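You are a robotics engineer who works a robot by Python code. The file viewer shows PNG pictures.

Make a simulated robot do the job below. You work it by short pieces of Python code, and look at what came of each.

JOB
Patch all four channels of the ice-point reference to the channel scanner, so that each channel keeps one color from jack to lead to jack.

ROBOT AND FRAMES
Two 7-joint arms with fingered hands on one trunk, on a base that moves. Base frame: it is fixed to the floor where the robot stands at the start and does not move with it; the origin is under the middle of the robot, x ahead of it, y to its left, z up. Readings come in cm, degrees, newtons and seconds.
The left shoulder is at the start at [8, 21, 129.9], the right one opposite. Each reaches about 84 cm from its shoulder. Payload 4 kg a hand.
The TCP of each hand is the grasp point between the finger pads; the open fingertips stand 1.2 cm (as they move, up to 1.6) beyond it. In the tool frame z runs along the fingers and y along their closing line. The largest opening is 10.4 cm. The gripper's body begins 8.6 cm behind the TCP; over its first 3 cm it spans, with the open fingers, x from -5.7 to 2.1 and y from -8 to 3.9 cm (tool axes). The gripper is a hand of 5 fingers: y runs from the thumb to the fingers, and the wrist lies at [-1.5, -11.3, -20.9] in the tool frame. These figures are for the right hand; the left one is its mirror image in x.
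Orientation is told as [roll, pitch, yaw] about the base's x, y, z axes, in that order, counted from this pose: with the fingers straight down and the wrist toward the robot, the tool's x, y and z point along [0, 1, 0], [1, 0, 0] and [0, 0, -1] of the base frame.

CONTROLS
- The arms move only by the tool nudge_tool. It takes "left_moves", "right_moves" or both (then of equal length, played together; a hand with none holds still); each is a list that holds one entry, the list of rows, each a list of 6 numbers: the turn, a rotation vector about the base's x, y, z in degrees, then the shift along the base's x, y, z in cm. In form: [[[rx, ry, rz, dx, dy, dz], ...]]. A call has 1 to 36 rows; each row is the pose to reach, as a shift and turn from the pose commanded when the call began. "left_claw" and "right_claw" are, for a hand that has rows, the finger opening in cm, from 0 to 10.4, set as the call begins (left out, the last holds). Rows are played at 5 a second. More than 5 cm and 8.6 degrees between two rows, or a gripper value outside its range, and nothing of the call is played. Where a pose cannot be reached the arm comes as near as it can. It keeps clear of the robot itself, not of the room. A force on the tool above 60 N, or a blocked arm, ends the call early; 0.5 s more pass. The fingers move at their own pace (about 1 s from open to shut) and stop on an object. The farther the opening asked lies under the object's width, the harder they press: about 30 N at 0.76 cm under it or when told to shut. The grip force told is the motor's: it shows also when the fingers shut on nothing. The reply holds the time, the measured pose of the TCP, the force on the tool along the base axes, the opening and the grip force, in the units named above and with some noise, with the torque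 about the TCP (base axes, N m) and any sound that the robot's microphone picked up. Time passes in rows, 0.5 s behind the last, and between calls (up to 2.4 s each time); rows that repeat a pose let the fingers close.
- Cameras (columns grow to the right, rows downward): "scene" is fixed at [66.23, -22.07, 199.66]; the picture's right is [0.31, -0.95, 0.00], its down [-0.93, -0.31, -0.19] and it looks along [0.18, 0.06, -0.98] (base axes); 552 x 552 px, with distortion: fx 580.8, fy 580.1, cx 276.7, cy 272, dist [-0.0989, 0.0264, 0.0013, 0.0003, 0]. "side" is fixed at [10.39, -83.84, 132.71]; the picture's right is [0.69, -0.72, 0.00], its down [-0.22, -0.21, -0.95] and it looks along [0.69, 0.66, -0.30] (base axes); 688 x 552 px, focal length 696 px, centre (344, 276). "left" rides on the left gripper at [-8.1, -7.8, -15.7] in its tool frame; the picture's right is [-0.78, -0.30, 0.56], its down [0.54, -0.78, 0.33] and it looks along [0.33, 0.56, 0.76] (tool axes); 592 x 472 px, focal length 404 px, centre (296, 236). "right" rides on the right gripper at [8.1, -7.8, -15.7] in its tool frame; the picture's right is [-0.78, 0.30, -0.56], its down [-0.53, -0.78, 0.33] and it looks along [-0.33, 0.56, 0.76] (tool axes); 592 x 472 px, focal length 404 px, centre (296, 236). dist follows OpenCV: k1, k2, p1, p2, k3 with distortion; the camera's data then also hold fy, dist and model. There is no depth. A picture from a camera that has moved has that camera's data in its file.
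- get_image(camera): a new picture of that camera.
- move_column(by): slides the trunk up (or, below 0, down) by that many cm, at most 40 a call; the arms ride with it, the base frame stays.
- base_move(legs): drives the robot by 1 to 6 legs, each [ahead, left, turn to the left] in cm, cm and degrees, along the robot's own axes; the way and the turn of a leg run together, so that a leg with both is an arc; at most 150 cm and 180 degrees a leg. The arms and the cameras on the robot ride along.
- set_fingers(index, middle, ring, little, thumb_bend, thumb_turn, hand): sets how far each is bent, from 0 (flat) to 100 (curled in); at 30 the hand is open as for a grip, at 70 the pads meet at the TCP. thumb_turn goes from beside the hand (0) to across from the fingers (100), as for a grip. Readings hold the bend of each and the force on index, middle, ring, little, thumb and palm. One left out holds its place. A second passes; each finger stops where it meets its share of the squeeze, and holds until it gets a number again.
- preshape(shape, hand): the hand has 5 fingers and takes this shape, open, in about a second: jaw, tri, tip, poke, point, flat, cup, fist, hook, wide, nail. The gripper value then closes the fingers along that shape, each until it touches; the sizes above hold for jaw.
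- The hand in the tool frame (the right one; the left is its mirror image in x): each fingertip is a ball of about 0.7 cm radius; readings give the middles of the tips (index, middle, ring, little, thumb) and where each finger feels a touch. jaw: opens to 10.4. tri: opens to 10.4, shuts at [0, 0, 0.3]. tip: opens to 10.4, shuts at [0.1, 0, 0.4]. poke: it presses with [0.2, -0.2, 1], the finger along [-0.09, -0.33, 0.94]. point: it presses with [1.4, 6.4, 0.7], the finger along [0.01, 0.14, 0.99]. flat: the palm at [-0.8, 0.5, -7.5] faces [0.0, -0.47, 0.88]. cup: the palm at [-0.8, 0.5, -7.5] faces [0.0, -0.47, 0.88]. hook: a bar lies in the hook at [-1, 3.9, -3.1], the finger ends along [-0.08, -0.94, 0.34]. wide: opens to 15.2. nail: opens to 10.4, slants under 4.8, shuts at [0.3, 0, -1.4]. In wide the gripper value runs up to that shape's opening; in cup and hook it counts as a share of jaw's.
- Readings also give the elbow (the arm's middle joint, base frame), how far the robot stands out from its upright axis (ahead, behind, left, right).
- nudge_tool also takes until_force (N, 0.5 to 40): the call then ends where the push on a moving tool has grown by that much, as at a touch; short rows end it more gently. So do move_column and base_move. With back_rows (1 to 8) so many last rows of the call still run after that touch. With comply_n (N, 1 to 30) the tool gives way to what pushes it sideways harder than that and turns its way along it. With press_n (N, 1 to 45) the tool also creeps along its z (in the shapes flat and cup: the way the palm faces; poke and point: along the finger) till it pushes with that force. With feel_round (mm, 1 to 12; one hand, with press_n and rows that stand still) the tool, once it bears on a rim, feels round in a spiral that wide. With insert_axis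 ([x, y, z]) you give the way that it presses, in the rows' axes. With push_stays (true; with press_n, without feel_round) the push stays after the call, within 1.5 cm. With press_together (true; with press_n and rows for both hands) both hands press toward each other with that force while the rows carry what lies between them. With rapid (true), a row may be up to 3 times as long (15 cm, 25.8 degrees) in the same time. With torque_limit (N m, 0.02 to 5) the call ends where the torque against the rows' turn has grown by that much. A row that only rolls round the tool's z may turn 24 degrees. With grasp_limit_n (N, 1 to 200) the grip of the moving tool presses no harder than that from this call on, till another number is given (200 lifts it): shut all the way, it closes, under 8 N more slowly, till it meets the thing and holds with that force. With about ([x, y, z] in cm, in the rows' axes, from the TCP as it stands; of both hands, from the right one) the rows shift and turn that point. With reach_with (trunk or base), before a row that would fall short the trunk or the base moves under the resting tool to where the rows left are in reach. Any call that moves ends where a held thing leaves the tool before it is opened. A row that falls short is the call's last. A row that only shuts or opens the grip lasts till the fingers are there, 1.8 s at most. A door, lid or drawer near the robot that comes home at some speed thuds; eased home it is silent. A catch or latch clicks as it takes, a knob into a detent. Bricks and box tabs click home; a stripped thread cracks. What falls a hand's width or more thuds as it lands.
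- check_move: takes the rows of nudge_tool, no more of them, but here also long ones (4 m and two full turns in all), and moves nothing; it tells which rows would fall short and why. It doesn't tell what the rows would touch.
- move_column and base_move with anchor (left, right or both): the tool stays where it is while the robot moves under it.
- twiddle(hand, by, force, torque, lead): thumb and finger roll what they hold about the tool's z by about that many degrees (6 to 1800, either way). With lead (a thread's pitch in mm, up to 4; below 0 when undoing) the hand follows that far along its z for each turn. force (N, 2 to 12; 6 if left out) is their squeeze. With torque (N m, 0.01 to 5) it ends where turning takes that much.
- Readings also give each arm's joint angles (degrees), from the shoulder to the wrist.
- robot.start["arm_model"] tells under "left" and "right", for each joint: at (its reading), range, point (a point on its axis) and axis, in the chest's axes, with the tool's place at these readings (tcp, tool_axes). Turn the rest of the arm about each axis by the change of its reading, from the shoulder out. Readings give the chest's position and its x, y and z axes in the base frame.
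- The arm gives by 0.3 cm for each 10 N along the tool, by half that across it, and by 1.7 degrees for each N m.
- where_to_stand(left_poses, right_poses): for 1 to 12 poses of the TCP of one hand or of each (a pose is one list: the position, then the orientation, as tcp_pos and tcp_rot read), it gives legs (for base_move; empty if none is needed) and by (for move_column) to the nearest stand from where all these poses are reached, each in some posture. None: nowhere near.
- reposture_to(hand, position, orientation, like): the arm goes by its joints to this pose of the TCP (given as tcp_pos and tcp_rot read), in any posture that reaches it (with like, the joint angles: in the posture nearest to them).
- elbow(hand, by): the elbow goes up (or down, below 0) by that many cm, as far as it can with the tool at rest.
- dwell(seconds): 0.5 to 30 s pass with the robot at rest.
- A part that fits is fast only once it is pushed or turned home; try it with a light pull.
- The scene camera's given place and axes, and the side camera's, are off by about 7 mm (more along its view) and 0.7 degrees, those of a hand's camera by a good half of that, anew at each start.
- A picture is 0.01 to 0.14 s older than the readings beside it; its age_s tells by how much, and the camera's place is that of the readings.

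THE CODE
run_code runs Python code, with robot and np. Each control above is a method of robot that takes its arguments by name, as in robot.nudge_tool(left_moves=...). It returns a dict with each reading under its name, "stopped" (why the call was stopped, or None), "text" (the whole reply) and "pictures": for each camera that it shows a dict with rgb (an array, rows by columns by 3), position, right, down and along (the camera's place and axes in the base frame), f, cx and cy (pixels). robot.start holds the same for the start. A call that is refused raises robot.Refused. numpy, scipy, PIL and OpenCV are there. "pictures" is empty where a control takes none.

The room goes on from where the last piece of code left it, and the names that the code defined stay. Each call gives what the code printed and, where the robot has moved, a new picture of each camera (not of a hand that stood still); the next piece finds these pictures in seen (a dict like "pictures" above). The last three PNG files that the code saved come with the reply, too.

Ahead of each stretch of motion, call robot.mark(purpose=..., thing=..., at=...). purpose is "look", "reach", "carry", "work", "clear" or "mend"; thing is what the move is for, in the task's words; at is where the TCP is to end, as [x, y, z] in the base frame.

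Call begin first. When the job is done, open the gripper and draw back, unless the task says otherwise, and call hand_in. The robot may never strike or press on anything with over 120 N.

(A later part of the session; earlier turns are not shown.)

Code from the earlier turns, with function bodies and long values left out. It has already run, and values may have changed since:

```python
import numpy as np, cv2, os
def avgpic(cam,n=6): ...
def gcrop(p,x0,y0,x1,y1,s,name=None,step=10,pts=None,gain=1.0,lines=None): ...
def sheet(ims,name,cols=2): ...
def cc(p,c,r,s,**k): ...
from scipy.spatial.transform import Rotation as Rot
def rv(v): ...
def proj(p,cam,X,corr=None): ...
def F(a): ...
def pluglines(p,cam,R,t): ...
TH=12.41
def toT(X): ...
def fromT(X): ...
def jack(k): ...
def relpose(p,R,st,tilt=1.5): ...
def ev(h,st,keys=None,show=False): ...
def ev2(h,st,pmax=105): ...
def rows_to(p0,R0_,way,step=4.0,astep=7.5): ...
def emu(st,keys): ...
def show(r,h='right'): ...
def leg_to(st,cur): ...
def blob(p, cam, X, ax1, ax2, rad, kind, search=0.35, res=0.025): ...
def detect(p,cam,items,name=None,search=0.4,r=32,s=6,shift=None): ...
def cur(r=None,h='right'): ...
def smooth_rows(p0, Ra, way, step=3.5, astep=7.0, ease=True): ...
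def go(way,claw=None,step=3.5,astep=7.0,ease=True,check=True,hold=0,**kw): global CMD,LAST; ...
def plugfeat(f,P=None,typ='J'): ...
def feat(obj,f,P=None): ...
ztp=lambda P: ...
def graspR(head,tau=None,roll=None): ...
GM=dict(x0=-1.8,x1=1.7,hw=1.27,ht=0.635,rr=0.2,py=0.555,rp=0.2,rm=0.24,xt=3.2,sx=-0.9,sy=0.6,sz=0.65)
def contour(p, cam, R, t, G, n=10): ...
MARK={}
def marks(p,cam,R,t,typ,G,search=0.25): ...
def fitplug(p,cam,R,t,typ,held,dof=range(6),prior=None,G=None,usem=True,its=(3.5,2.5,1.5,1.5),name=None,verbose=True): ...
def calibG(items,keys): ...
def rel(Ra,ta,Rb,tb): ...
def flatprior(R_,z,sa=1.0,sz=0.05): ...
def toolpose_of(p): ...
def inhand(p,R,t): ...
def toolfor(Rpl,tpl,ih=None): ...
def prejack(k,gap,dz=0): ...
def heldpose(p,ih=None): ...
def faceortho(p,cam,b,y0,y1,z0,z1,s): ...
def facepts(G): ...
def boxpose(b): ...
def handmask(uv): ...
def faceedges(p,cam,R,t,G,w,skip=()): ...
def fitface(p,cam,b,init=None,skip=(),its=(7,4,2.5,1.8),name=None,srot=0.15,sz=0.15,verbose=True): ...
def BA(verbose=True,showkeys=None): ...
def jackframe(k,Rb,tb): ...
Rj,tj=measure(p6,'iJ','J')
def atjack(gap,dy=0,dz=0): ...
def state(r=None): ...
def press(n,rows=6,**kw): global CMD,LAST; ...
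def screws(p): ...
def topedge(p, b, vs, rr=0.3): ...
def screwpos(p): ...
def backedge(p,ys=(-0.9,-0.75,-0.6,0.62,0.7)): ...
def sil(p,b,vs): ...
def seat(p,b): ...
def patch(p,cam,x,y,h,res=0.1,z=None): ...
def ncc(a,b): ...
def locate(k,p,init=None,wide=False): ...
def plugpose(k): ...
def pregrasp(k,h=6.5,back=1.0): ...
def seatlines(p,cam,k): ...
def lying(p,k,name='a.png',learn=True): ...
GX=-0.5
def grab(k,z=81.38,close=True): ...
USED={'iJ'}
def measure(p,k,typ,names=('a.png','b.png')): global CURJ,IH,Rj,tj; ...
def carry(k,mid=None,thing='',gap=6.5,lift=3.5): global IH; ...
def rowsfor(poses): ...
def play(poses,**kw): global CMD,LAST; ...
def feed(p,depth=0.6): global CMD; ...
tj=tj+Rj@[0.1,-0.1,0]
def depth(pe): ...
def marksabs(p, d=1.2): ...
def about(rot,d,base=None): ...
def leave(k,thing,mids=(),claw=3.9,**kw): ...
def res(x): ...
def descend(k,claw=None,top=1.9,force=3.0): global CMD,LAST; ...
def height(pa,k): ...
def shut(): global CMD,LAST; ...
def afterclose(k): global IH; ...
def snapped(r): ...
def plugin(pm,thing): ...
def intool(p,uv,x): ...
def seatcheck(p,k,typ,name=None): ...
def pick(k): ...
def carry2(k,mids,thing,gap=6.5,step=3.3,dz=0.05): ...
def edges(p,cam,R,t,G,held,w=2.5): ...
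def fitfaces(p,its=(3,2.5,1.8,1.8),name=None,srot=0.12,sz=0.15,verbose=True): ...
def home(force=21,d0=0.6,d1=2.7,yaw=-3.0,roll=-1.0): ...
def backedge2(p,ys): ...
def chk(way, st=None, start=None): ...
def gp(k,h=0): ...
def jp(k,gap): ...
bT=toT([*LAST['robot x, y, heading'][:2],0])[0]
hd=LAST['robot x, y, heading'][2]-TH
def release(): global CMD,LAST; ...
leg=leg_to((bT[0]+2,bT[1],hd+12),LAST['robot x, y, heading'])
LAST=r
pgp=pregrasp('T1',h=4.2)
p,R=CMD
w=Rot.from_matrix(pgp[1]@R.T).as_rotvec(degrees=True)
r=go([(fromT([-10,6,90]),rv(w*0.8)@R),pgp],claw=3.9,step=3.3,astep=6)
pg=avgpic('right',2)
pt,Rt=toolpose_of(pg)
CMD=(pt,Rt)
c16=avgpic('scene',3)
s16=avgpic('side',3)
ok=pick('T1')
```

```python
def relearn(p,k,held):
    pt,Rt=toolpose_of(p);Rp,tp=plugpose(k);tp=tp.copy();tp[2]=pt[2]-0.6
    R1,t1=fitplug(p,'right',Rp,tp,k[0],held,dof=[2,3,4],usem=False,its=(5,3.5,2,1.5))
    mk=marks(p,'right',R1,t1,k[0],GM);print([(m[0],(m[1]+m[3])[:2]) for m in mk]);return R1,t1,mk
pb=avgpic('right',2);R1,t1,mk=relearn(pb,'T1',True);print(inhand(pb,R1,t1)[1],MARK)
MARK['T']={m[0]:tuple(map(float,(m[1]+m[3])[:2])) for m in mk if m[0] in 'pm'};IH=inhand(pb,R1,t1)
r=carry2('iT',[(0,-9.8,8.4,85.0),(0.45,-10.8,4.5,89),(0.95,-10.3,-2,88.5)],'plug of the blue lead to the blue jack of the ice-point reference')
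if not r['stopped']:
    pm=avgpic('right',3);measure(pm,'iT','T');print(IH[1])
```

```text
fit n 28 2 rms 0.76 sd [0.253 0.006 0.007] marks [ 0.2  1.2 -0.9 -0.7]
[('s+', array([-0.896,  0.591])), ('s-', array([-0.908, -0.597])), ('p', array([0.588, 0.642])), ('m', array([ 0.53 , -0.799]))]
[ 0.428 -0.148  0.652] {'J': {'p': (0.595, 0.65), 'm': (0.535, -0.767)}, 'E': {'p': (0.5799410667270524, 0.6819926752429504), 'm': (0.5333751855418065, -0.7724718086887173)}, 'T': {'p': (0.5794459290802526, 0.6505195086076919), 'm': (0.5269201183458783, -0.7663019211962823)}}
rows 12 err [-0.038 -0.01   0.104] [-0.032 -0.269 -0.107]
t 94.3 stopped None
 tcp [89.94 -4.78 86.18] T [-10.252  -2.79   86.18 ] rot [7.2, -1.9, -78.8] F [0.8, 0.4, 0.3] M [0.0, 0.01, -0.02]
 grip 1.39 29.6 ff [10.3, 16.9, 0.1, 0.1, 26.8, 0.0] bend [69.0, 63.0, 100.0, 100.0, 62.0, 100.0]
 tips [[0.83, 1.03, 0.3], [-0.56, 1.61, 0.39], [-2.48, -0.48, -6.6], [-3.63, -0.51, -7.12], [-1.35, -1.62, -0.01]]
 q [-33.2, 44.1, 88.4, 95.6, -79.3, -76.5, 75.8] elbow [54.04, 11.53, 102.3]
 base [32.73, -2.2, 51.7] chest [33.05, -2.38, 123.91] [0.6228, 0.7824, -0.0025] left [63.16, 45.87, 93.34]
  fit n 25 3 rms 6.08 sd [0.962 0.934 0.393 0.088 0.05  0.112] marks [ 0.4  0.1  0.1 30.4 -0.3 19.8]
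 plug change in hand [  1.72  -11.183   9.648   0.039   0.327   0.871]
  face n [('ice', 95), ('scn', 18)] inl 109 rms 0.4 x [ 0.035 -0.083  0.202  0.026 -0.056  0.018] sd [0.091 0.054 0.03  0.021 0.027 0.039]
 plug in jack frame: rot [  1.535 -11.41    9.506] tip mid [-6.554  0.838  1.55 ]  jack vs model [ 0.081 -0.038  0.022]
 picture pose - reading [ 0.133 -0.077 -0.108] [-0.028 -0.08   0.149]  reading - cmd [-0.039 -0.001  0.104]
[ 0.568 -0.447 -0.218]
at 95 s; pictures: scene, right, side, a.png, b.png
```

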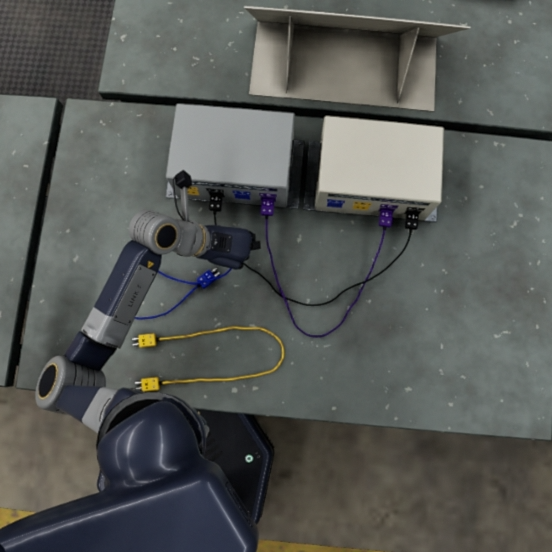

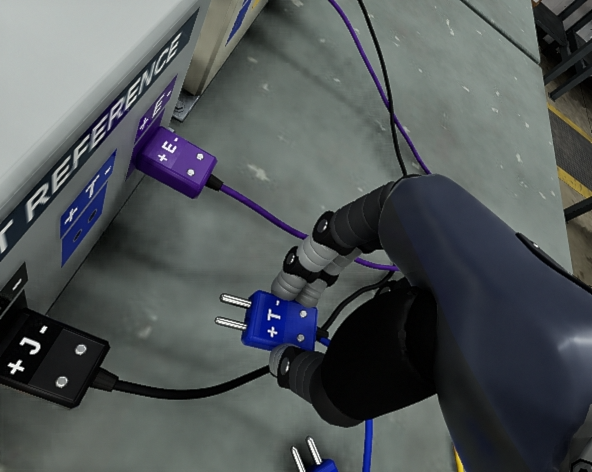

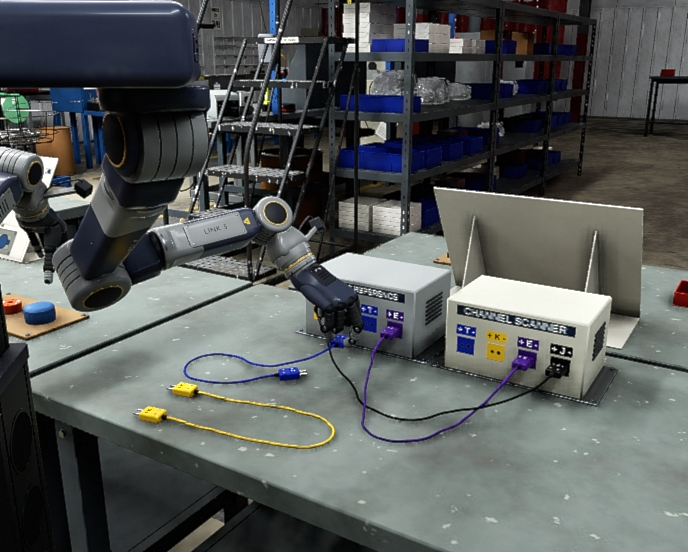

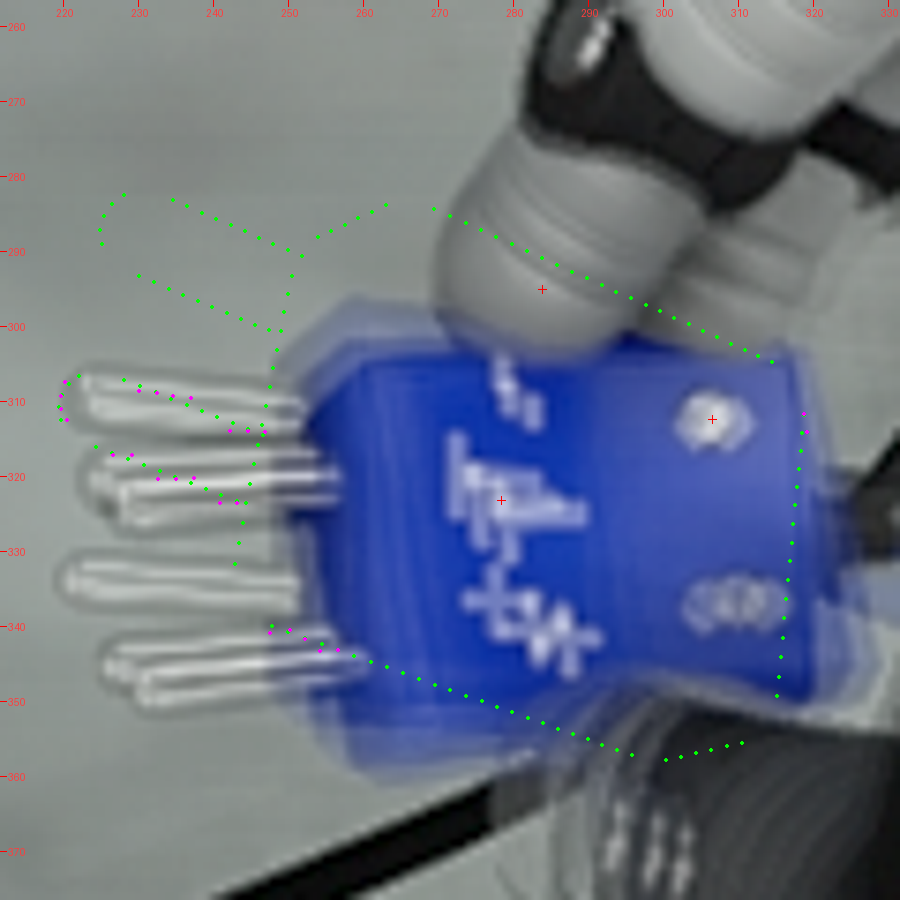

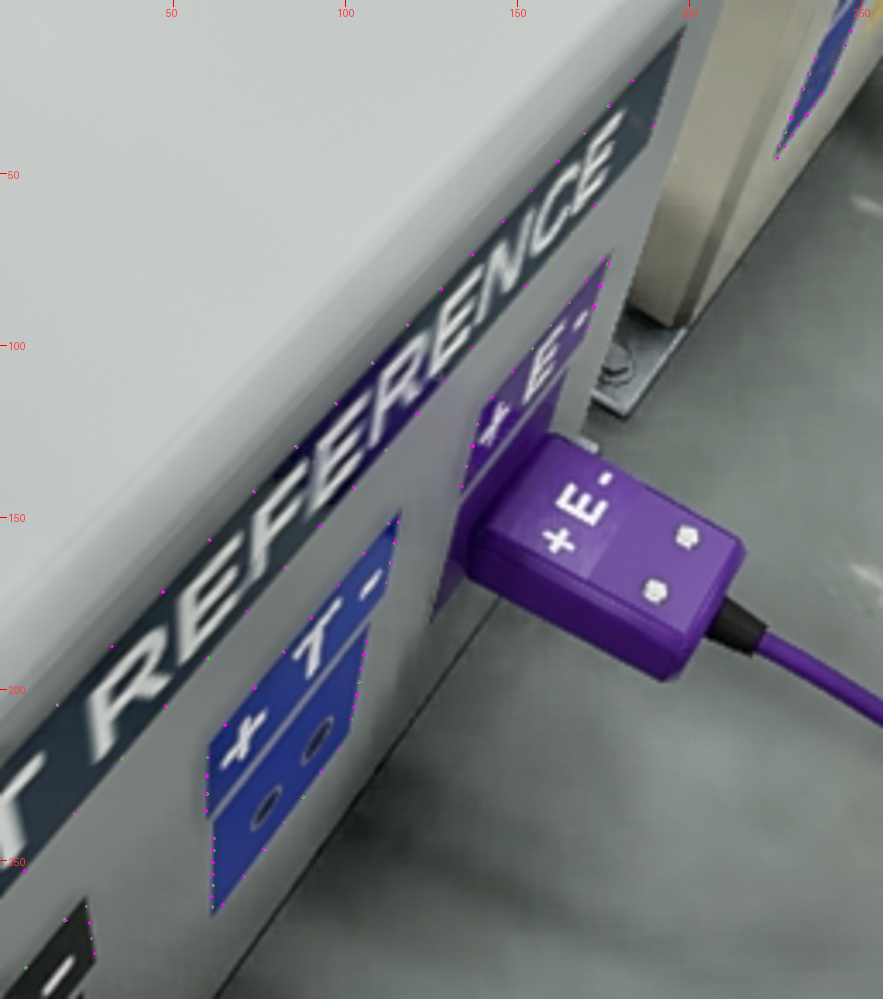

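```python
q1=avgpic('right',1);q2=avgpic('right',1);s17=avgpic('side',2)
print(q1['_r']['text'],np.abs(q1['rgb'].astype(int)-q2['rgb']).mean())
sheet([gcrop(pp,200,230,370,400,5,gain=1.5) for pp in(q1,q2)],'a.png',2)
gcrop(s17,280,300,390,390,10,'b.png',gain=1.6)
```

```text
taken 1.0800336883493664
at 95 s; pictures: a.png, b.png
```

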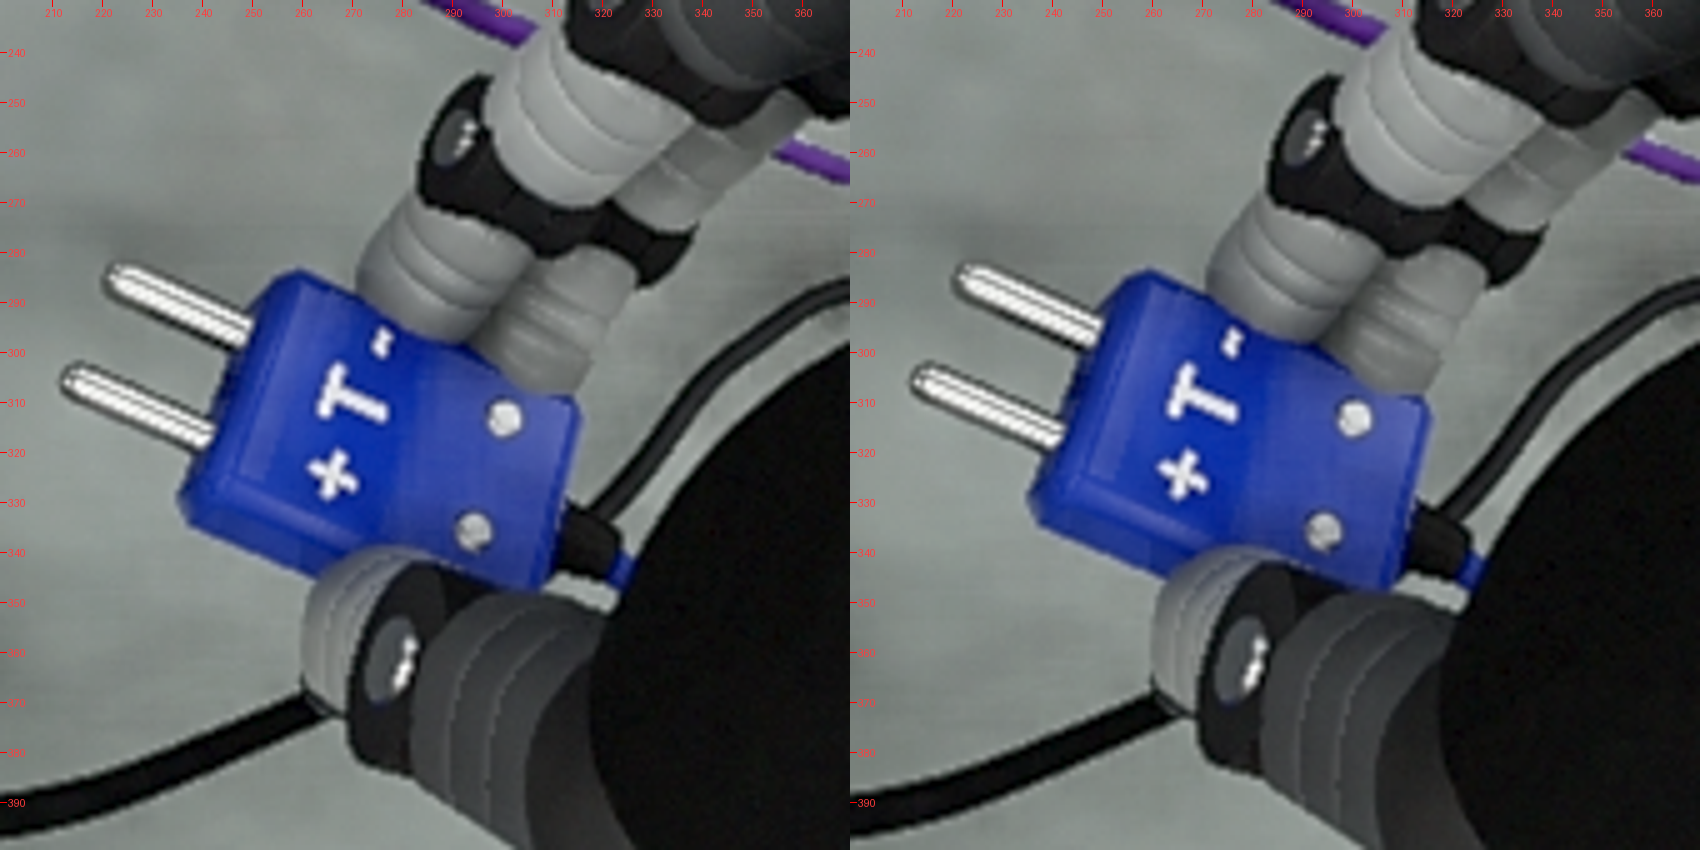

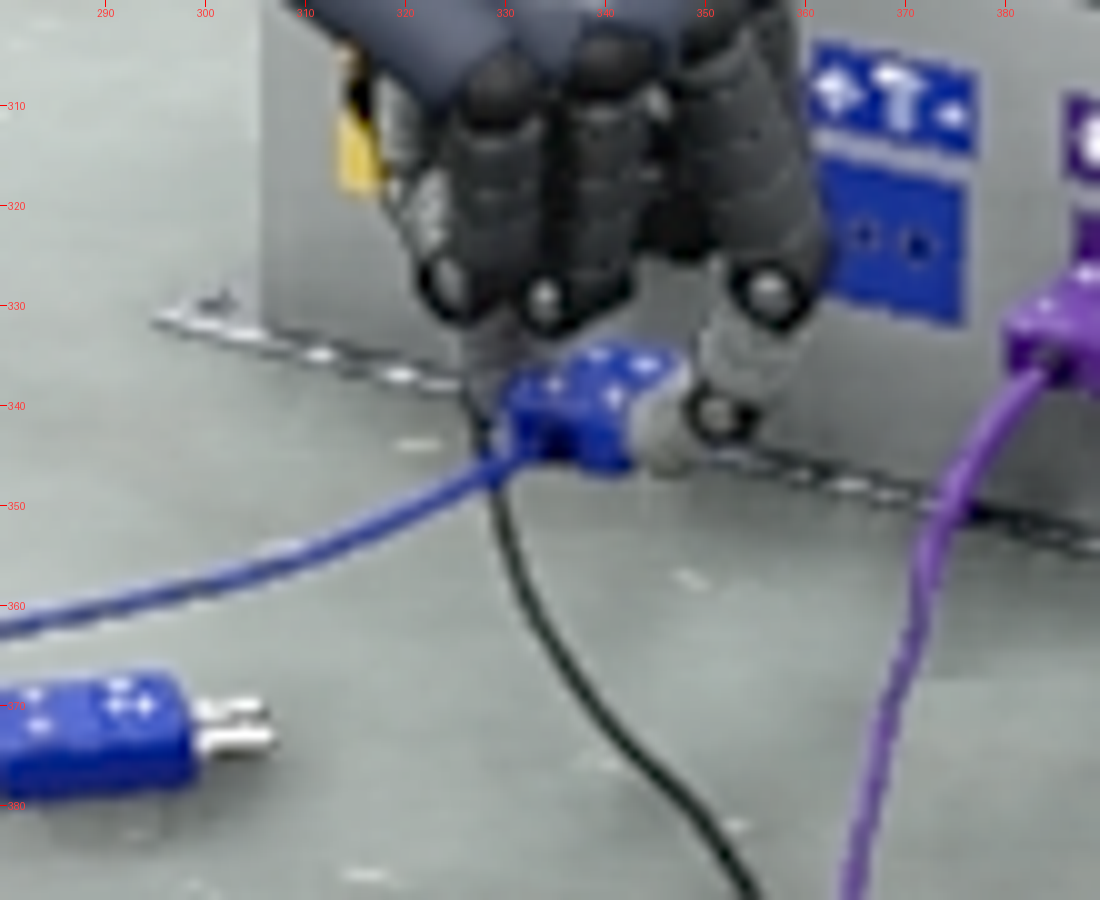

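```python
IH=inhand(pb,R1,t1)
pm=avgpic('right',3);measure(pm,'iT','T');print(IH[1])
```

```text
fit n 64 4 rms 0.63 sd [0.677 0.548 0.249 0.017 0.025 0.05 ] marks [-0.6  2.9 -0.5  0.1  0.6 -0.5  2.  -3.5]
 plug change in hand [-0.629  2.713  1.67   0.023  0.033 -0.013]
  face n [('ice', 95), ('scn', 19)] inl 111 rms 0.41 x [ 0.022 -0.082  0.206  0.021 -0.057 -0.003] sd [0.091 0.054 0.03  0.021 0.028 0.039]
 plug in jack frame: rot [-0.757  2.474  1.485] tip mid [-6.462  0.117 -0.091]  jack vs model [ 0.075 -0.043  0.002]
 picture pose - reading [ 0.13  -0.074 -0.109] [-0.02  -0.078  0.132]  reading - cmd [-0.039 -0.001  0.104]
[ 0.449 -0.182  0.667]
at 95 s; pictures: a.png, b.png
```

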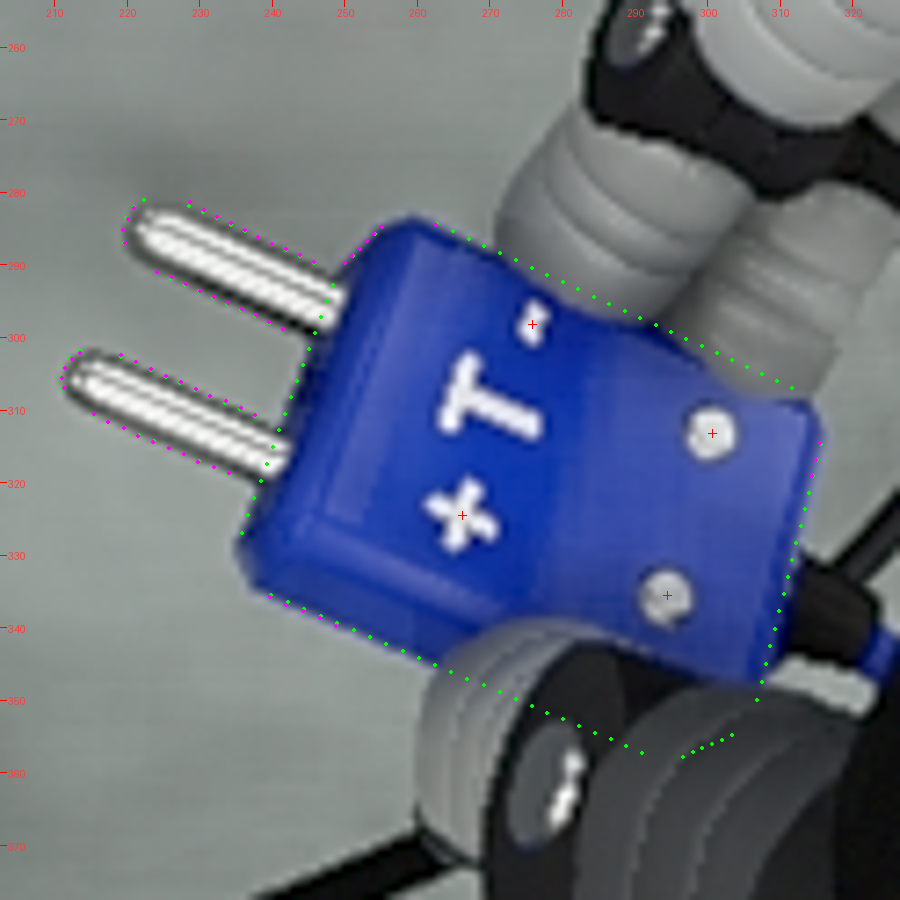

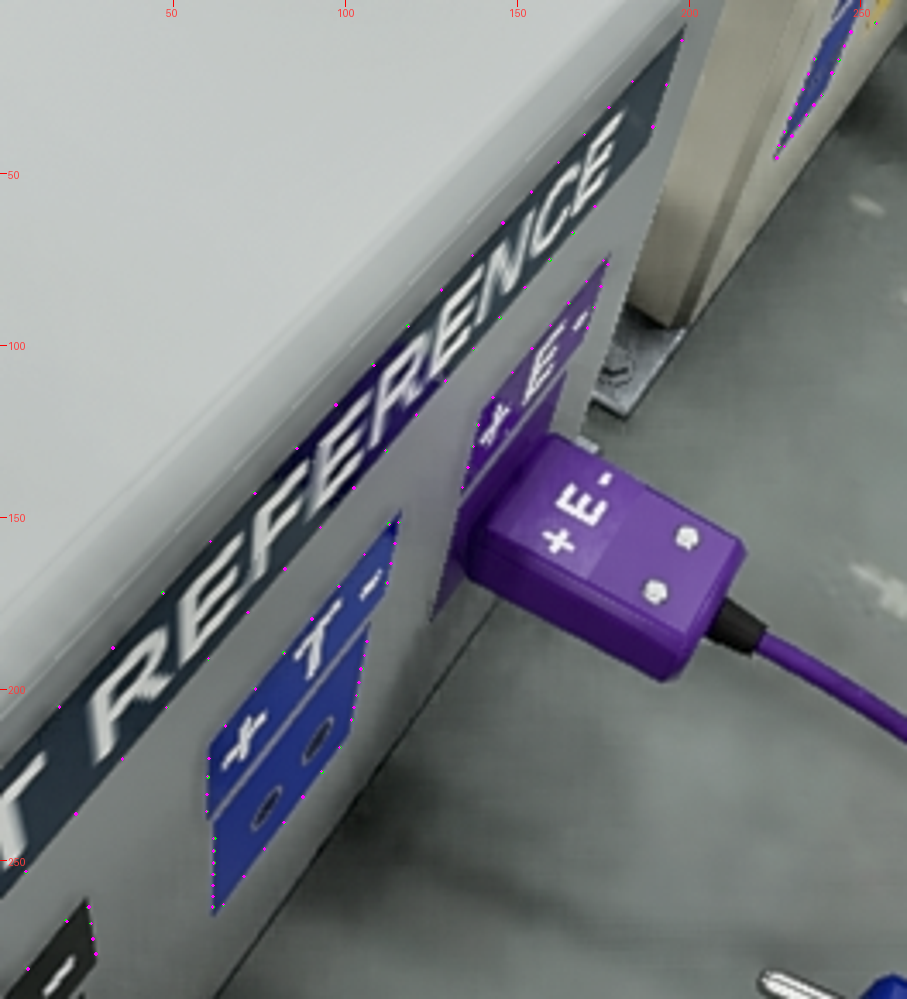

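```python
def near(pm,typ,gap=1.5):
    global CMD,IH
    CMD=toolpose_of(pm)
    r=go([atjack(gap+1.5),atjack(gap)],step=2.0);state()
    p=avgpic('right',2);Rh,th=heldpose(p)
    R1,t1=fitplug(p,'right',Rh,th,typ,True,its=(4,3,2,1.5),prior=lambda R1,t1: rel(Rh,th,R1,t1)/[1,1,8,0.4,0.4,0.04],name='c.png')
    d=rel(Rh,th,R1,t1);print(' change in hand',d,'tip',Rh.T@(t1+R1@[3.2,0,0]-th)-[3.2,0,0])
    ok=abs(d[2])<5 and np.abs(d[3:]).max()<0.3
    if ok: IH=inhand(p,R1,t1)
    return ok
def feed2(gap=1.5,depth=0.6):
    return play([atjack(g) for g in(1.1,0.7,0.35,0.05,-0.2,-0.4,-depth)],until_force=6)
def home(force=22,d0=0.6,d1=2.75,yaw=-3.0,roll=-1.0,dy=0.15):
    f0=-(Rj.T@np.array(LAST['right_ft_force']))[0];base=CMD
    ds=[d0+0.35,d0+0.7,d0+1.0,d0+1.3];ds+=list(np.arange(ds[-1]+0.21,d1+0.01,0.21));poses=[]
    for d in ds:
        f=np.clip((d-d0)/1.2,0,1);poses.append(about([roll*f,0,yaw*f],[d-d0,dy*f,0.03*f],base))
    return play(poses,until_force=max(5,force-max(f0,0)))
def plugin(pm,typ,thing):
    robot.mark(purpose='work',thing=thing,at=[float(x) for x in atjack(-1.5)[0]])
    if not near(pm,typ): return None,None
    r=feed2()
    if not r['stopped'] and abs((Rj.T@np.array(r['right_ft_force']))[0])<5:
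        r=home()
    pe=avgpic('right',2)
    gcrop(pe,240,240,370,380,6,'a.png',gain=1.7,lines=pluglines(pe,'right',Rj,tj+Rj@[-1.7,0,0]))
    return r,pe
r,pe=plugin(pm,'T','push the blue plug into the blue jack of the ice-point reference')
```

```text
rows 4 err [-0.281 -0.132 -0.005] [0.136 0.348 0.114]
t 96.4 stopped None
 tcp [94.62 -3.92 86.  ] T [-5.496 -2.956 86.   ] rot [9.4, -0.9, -80.1] F [0.2, -0.9, -0.4] M [0.01, 0.0, 0.0]
 grip 1.39 30.2 ff [16.1, 13.2, 0.0, 0.0, 29.0, 0.0] bend [64.0, 65.0, 100.0, 100.0, 60.0, 100.0]
 tips [[0.96, 1.47, 0.36], [-0.47, 1.39, 0.5], [-2.48, -0.48, -6.6], [-3.63, -0.51, -7.12], [0.21, -1.87, 0.29]]
 q [-22.4, 47.3, 82.2, 86.2, -81.1, -74.4, 79.3] elbow [58.21, 12.24, 103.45]
 base [32.73, -2.2, 51.7] chest [33.09, -2.37, 123.9] [0.6228, 0.7823, -0.0027] left [63.17, 45.86, 93.34]
 => tip in jack frame [-1.807 -0.058 -0.025] rot [0.208 0.311 0.113] F [ 0.    -0.922 -0.4  ] M [ 0.01  -0.002 -0.   ]
["right joints allow a turn about the tool's z of: [120.0, -190.0]"]
  fit n 43 4 rms 0.78 sd [0.573 0.47  0.243 0.012 0.019 0.036] marks [-1.7  3.3 -0.3 -0.4  0.3 -0.1  1.3 -3.2]
 change in hand [ 0.608 -0.402 -2.752  0.118 -0.037  0.011] tip [ 0.113 -0.191  0.032]
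t 98.3 stopped None
 tcp [96.81 -3.19 86.19] T [-3.201 -2.714 86.19 ] rot [9.1, -1.3, -77.4] F [-1.1, 0.7, 0.0] M [-0.05, -0.03, 0.02]
 grip 1.39 30.3 ff [16.6, 13.1, 0.0, 0.1, 30.2, 0.1] bend [64.0, 65.0, 100.0, 100.0, 60.0, 100.0]
 tips [[0.84, 1.54, 0.46], [-0.7, 1.35, 0.36], [-2.48, -0.48, -6.6], [-3.63, -0.51, -7.12], [0.1, -1.91, 0.28]]
 q [-19.0, 48.8, 80.3, 82.3, -82.4, -72.5, 78.0] elbow [59.7, 12.45, 103.61]
 base [32.73, -2.2, 51.7] chest [33.03, -2.37, 123.91] [0.6229, 0.7823, -0.0024] left [63.14, 45.87, 93.33]
 => tip in jack frame [0.598 0.169 0.172] rot [0.414 0.233 0.052] F [-0.923  0.921  0.001] M [-0.055 -0.018  0.02 ]
["right joints allow a turn about the tool's z of: [110.0, -190.0]"]
t 100.5 stopped None
 tcp [98.22 -2.95 86.08] T [-1.772 -2.783 86.08 ] rot [8.6, -2.7, -80.7] F [-12.3, -5.7, 1.7] M [-0.04, 0.09, -0.03]
 grip 1.53 30.1 ff [16.8, 17.3, 0.0, 0.1, 30.9, 0.0] bend [64.0, 64.0, 100.0, 100.0, 62.0, 100.0]
 tips [[1.15, 1.32, 0.37], [-1.35, 1.52, 0.39], [-2.48, -0.48, -6.6], [-3.63, -0.51, -7.12], [-0.35, -1.83, 0.18]]
 q [-14.1, 50.9, 77.0, 74.9, -86.9, -74.6, 84.0] elbow [61.82, 12.14, 104.64]
 base [32.73, -2.21, 51.7] chest [32.72, -2.51, 123.84] [0.623, 0.7822, -0.0006] left [63.02, 45.89, 93.48]
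 => tip in jack frame [ 2.022 -0.14   0.023] rot [-0.97   0.758 -3.268] F [-13.238  -2.911   1.72 ] M [-0.02   0.097 -0.03 ]
["right joints allow a turn about the tool's z of: [100.0, -210.0]", 'heard: snap']
at 100 s; pictures: scene, right, side, c.png, a.png
```

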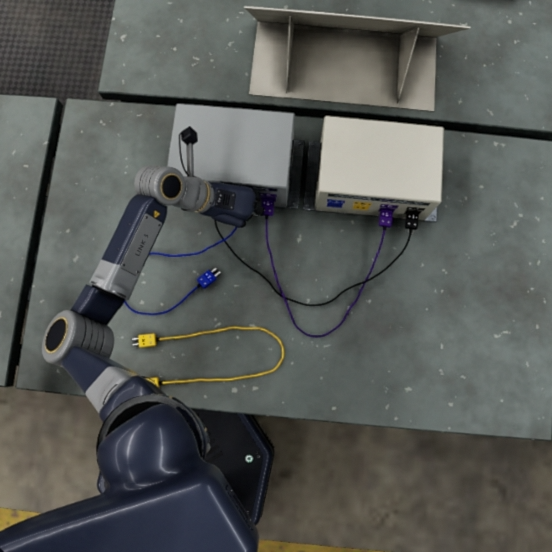

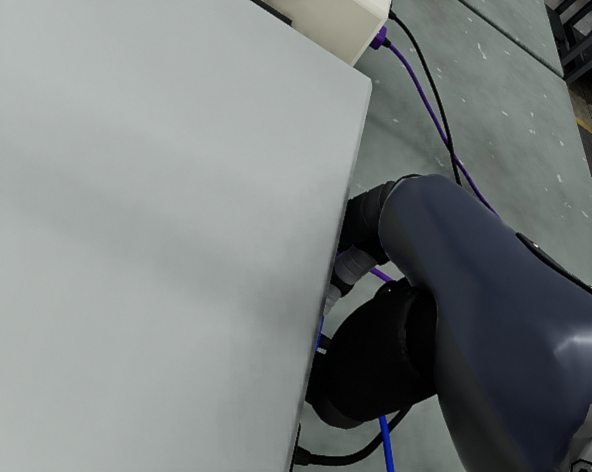

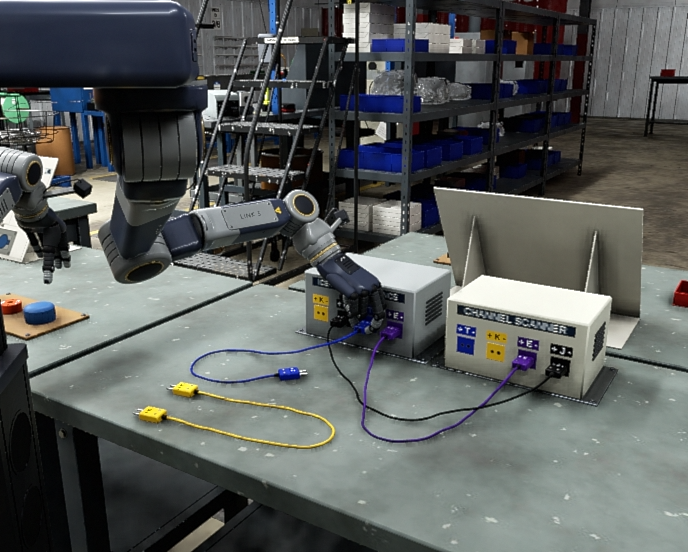

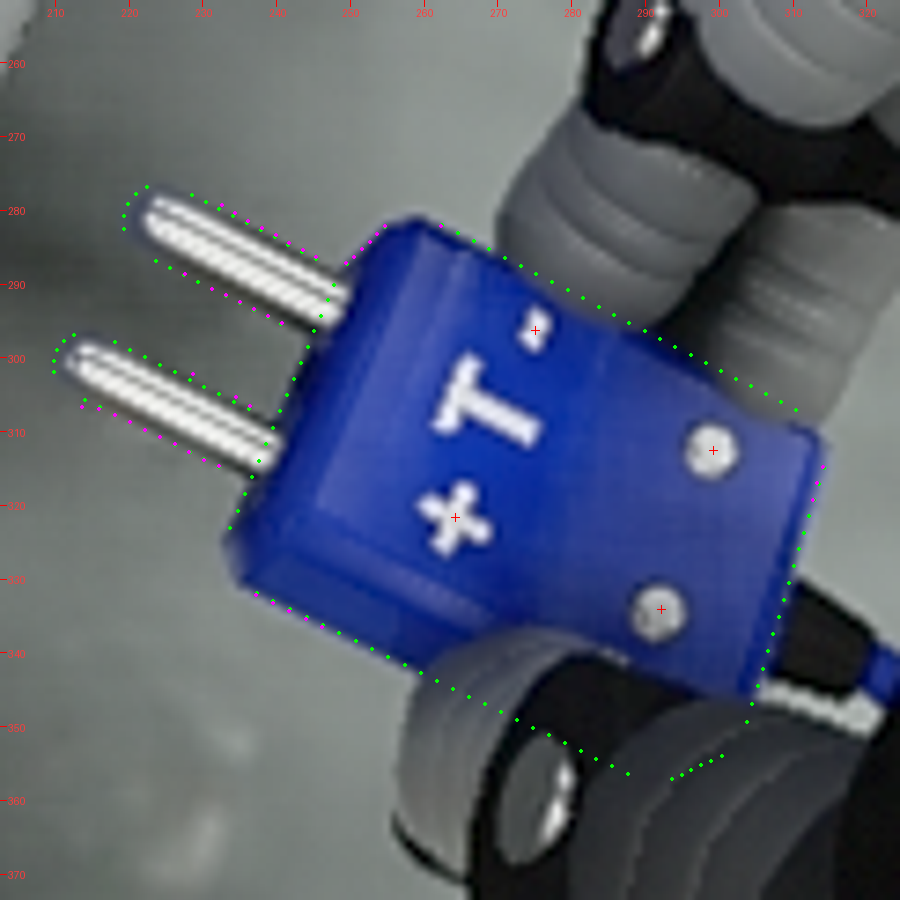

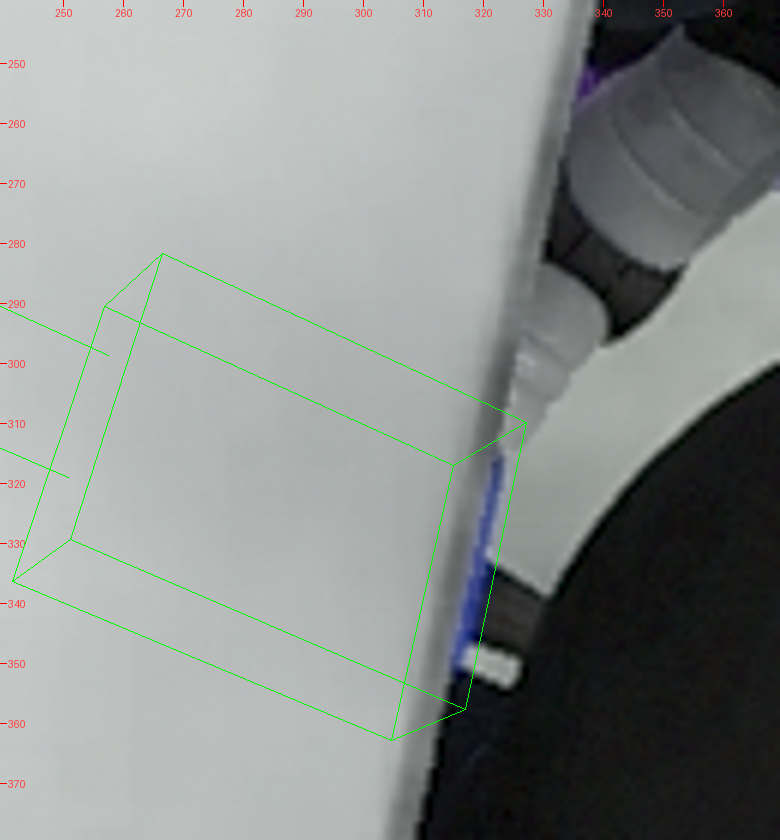

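```python
USED.add('iT')
c17=avgpic('scene',3);locate('T2',c17,wide=True)
def leave(k,thing,mids=(),claw=3.2,step=3.5,**kw):
    robot.mark(purpose='clear',thing='the seated plug',at=[float(x) for x in CMD[0]+Rj@[-1.0,0,2.6]])
    release()
    robot.mark(purpose='reach',thing=thing,at=[float(x) for x in gp(k)[0]])
    p,R=CMD;pg=pregrasp(k,**kw);w=Rot.from_matrix(pg[1]@R.T).as_rotvec(degrees=True)
    way=[(p+Rj@[-0.9,0,2.8],R)]+[(fromT([u,v,z]),rv(w*f)@R) for f,u,v,z in mids]+[pg]
    return go(way,claw=claw,step=step)
r=leave('T2','other plug of the blue lead',[(0.12,-6.5,-2,90.5),(0.75,-15,3,88.5)],h=4.2)
pg=avgpic('right',2);R1,t1=lying(pg,'T2')
pt,Rt=toolpose_of(pg);print('pic-reading',pt-cur()[0]);CMD=(pt,Rt)
```

```text
T2 [ 81.915  -0.282 -32.98 ] T [-17.122   3.327] -45.4 ncc 0.95
unloaded F [-6.025 -2.252  2.009] T [-2.073 -2.849 86.01 ]
rows 9 err [-0.007  0.295 -0.004] [-0.114 -0.164  0.087]
t 103.3 stopped None
 tcp [80.65  0.83 85.52] T [-18.119   4.685  85.52 ] rot [7.2, -2.0, -124.9] F [-0.5, -0.3, 0.2] M [0.03, 0.0, -0.01]
 grip 3.26 0.1 ff [0.1, 0.0, 0.0, 0.0, 0.0, 0.0] bend [58.0, 57.0, 95.0, 96.0, 56.0, 100.0]
 tips [[0.89, 2.33, 0.35], [-0.88, 2.3, 0.36], [-2.51, -0.73, -5.49], [-3.59, -0.87, -6.21], [0.05, -2.41, 0.3]]
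 q [-34.0, 55.4, 92.3, 85.2, -91.9, -101.3, 123.1] elbow [53.81, 15.49, 106.71]
 base [32.73, -2.2, 51.7] chest [32.94, -2.3, 124.04] [0.6228, 0.7823, -0.0027] left [63.1, 45.9, 93.38]
  fit n 99 2 rms 0.6 sd [0.18  0.008 0.004] marks [ 0.8 -1.7  2.2  0.4]
T2 change [0.    0.    0.485 0.211 0.057 0.   ]
{'p': (0.5753330809995549, 0.648121016770603), 'm': (0.5265621975762699, -0.776643451862046)}
pic-reading [ 0.248 -0.055 -0.308]
at 103 s; pictures: scene, right, side, a.png
```

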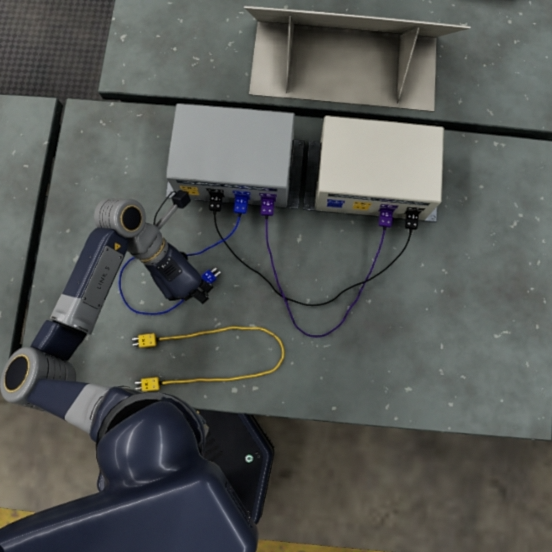

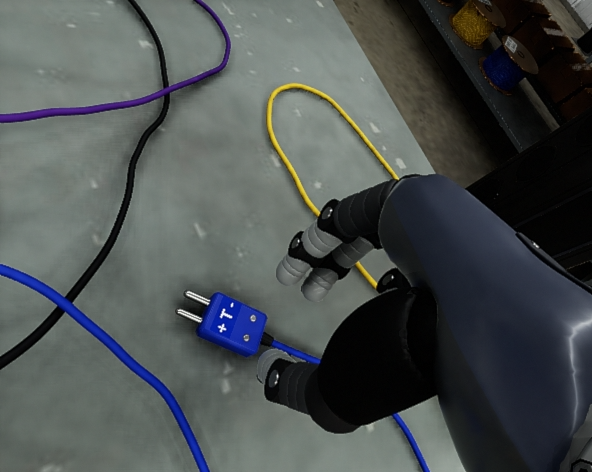

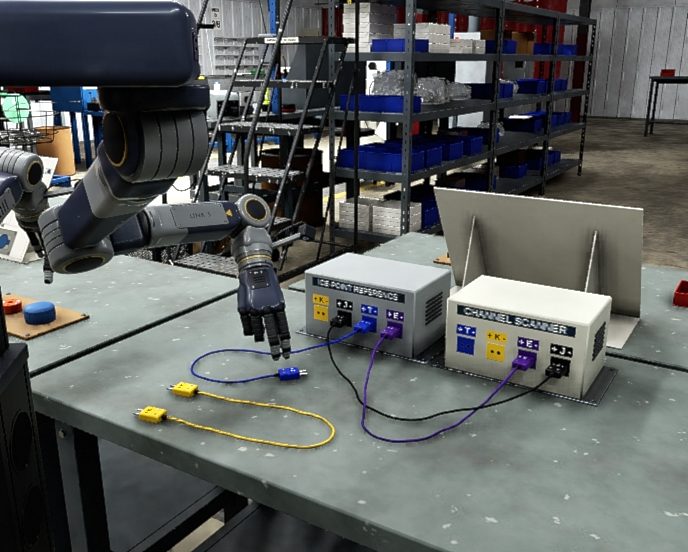

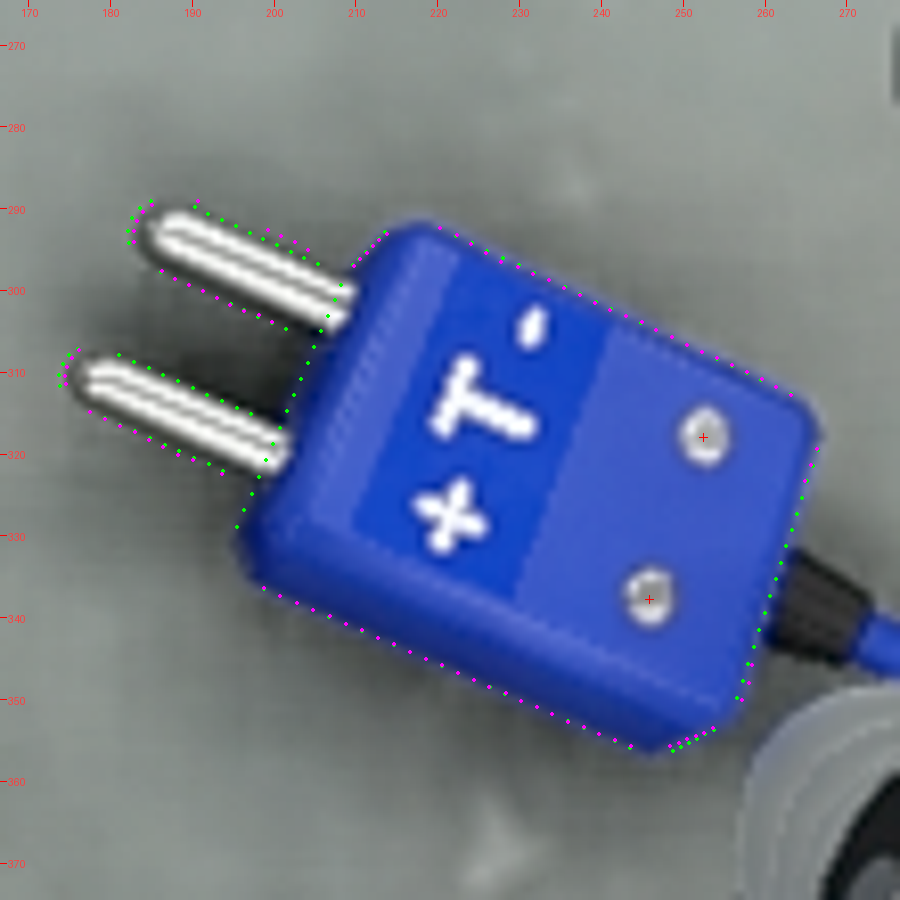

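```python
def pick(k):
    r=descend(k,claw=3.9 if LAST['right_grip_width']<3.6 else None)
    pa=avgpic('right',2);R1,t1=height(pa,k);pt,Rt=toolpose_of(pa);q=R1.T@(pt-t1)
    if not r['stopped'] or q[2]>0.78 or abs(q[1])>0.35 or abs(q[0]-GX)>0.25: print('check first');return False
    if shut(): afterclose(k);return True
    return False
def stillpic():
    a=avgpic('right',1)
    for i in range(8):
        b=avgpic('right',1);d=np.abs(a['rgb'][270:360,200:330].astype(int)-b['rgb'][270:360,200:330]).mean()
        if d<2.2: break
        a=b
    if i: print('waited',i,d)
    return avgpic('right',3)
MARK['T']={'p':(0.582,0.648),'m':(0.529,-0.778)}
ok=pick('T2');print(ok)
if ok:
    r=carry2('sT',[(0,-17.5,3.5,84.8),(0.4,-14.5,-6,89.5),(0.85,-11,-17,89.3)],'plug of the blue lead to the blue jack of the channel scanner')
    if not r['stopped']:
        pm=stillpic();measure(pm,'sT','T');print(IH[1])
```

```text
t 106.6 stopped stopped in row 13 (right hand): the force on the tool changed by as much as was asked; the commanded pose now lies on the row's line, as far along as the tool got
 tcp [81.58 -0.02 81.22] T [-17.393   3.655  81.22 ] rot [7.2, -2.0, -124.5] F [-0.1, 0.0, 0.3] M [0.04, -0.02, -0.03]
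 grip 3.86 0.1 ff [0.1, 0.1, 0.1, 0.1, 0.0, 0.1] bend [55.0, 55.0, 95.0, 96.0, 55.0, 100.0]
 tips [[0.88, 2.68, 0.41], [-0.96, 2.61, 0.41], [-2.51, -0.73, -5.49], [-3.59, -0.87, -6.21], [0.06, -2.73, 0.22]]
 q [-31.5, 52.3, 94.9, 79.6, -89.1, -96.6, 126.2] elbow [54.82, 14.51, 105.76]
 base [32.73, -2.2, 51.7] chest [32.95, -2.3, 124.0] [0.6228, 0.7823, -0.0027] left [63.13, 46.03, 93.39]
  fit n 94 4 rms 1.0 sd [0.274 0.26  0.2   0.014 0.019 0.041] marks [ 4.8 -3.1  5.8 -2.3 -0.2  0.4  1.   0.2]
tcp in plug frame [-0.518 -0.023  0.412] yaw -1.390109793124752 
 tips [[0.32922782347748925, -2.736839035539972, 0.20871420017890482], [-1.4939889054079865, -2.622617069587433, -0.022044424831069095], [-0.3528195357511947, 2.694754332314964, 0.10615977322019118]]
t 108.5 stopped None
 tcp [81.58 -0.04 81.2 ] T [-17.398   3.635  81.2  ] rot [7.2, -2.1, -124.4] F [-0.1, -1.2, 1.7] M [0.02, 0.0, 0.03]
 grip 1.65 29.7 ff [14.7, 14.6, 0.1, 0.0, 28.9, 0.0] bend [64.0, 63.0, 100.0, 100.0, 61.0, 100.0]
 tips [[0.78, 1.44, 0.45], [-0.78, 1.6, 0.41], [-2.53, -0.66, -6.15], [-3.59, -0.76, -6.77], [-0.07, -1.89, 0.1]]
 q [-31.5, 52.3, 94.9, 79.5, -89.1, -96.6, 126.3] elbow [54.82, 14.51, 105.76]
 base [32.73, -2.2, 51.7] chest [32.93, -2.31, 124.01] [0.6229, 0.7823, -0.0025] left [63.12, 46.02, 93.39]
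  fit n 43 4 rms 0.65 sd [0.683 0.561 0.32  0.021 0.026 0.05 ] marks [-0.9  0.1  0.4 -3.2  0.7  0.3 -0.7  0.8]
[ 0.459 -1.437  0.957 -0.178  0.049  0.077] IH [ 0.393 -0.181  0.617]
True
rows 11 err [ 0.011 -0.195  0.113] [0.192 0.536 0.12 ]
t 111.2 stopped None
 tcp [ 94.12 -23.71  86.17] T [-10.238 -22.176  86.17 ] rot [5.3, -2.4, -80.4] F [-0.8, 0.3, 0.0] M [0.03, -0.01, 0.02]
 grip 1.65 30.1 ff [14.2, 13.9, 0.0, 0.0, 28.2, 0.0] bend [64.0, 64.0, 100.0, 100.0, 62.0, 100.0]
 tips [[0.72, 1.49, 0.39], [-0.78, 1.6, 0.41], [-2.5, -0.45, -6.69], [-3.73, -0.6, -7.14], [-0.07, -1.89, 0.1]]
 q [2.8, 44.0, 84.8, 92.5, -67.8, -63.1, 47.6] elbow [66.39, 7.35, 102.29]
 base [32.73, -2.2, 51.7] chest [33.02, -2.45, 123.93] [0.6228, 0.7824, -0.0025] left [63.17, 45.99, 93.38]
waited 1 1.897977207977208
  fit n 65 4 rms 0.36 sd [0.673 0.631 0.269 0.018 0.024 0.048] marks [-0.4  0.5 -0.9  0.4  0.9 -0.3  0.4 -1. ]
 plug change in hand [-1.328  1.678 -0.361 -0.035 -0.047 -0.049]
  face n [('scn', 122)] inl 109 rms 0.59 x [ 0.049 -0.2    0.095  0.044 -0.029  0.173] sd [0.09  0.059 0.035 0.024 0.033 0.049]
 plug in jack frame: rot [-0.994  2.337 -0.387] tip mid [-6.648 -0.321 -0.169]  jack vs model [ 0.119 -0.023  0.182]
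 picture pose - reading [ 0.046 -0.101 -0.002] [ 0.045 -0.021 -0.064]  reading - cmd [-0.031 -0.192  0.113]
[ 0.355 -0.135  0.665]
at 111 s; pictures: scene, right, side, c.png, a.png, b.png
```

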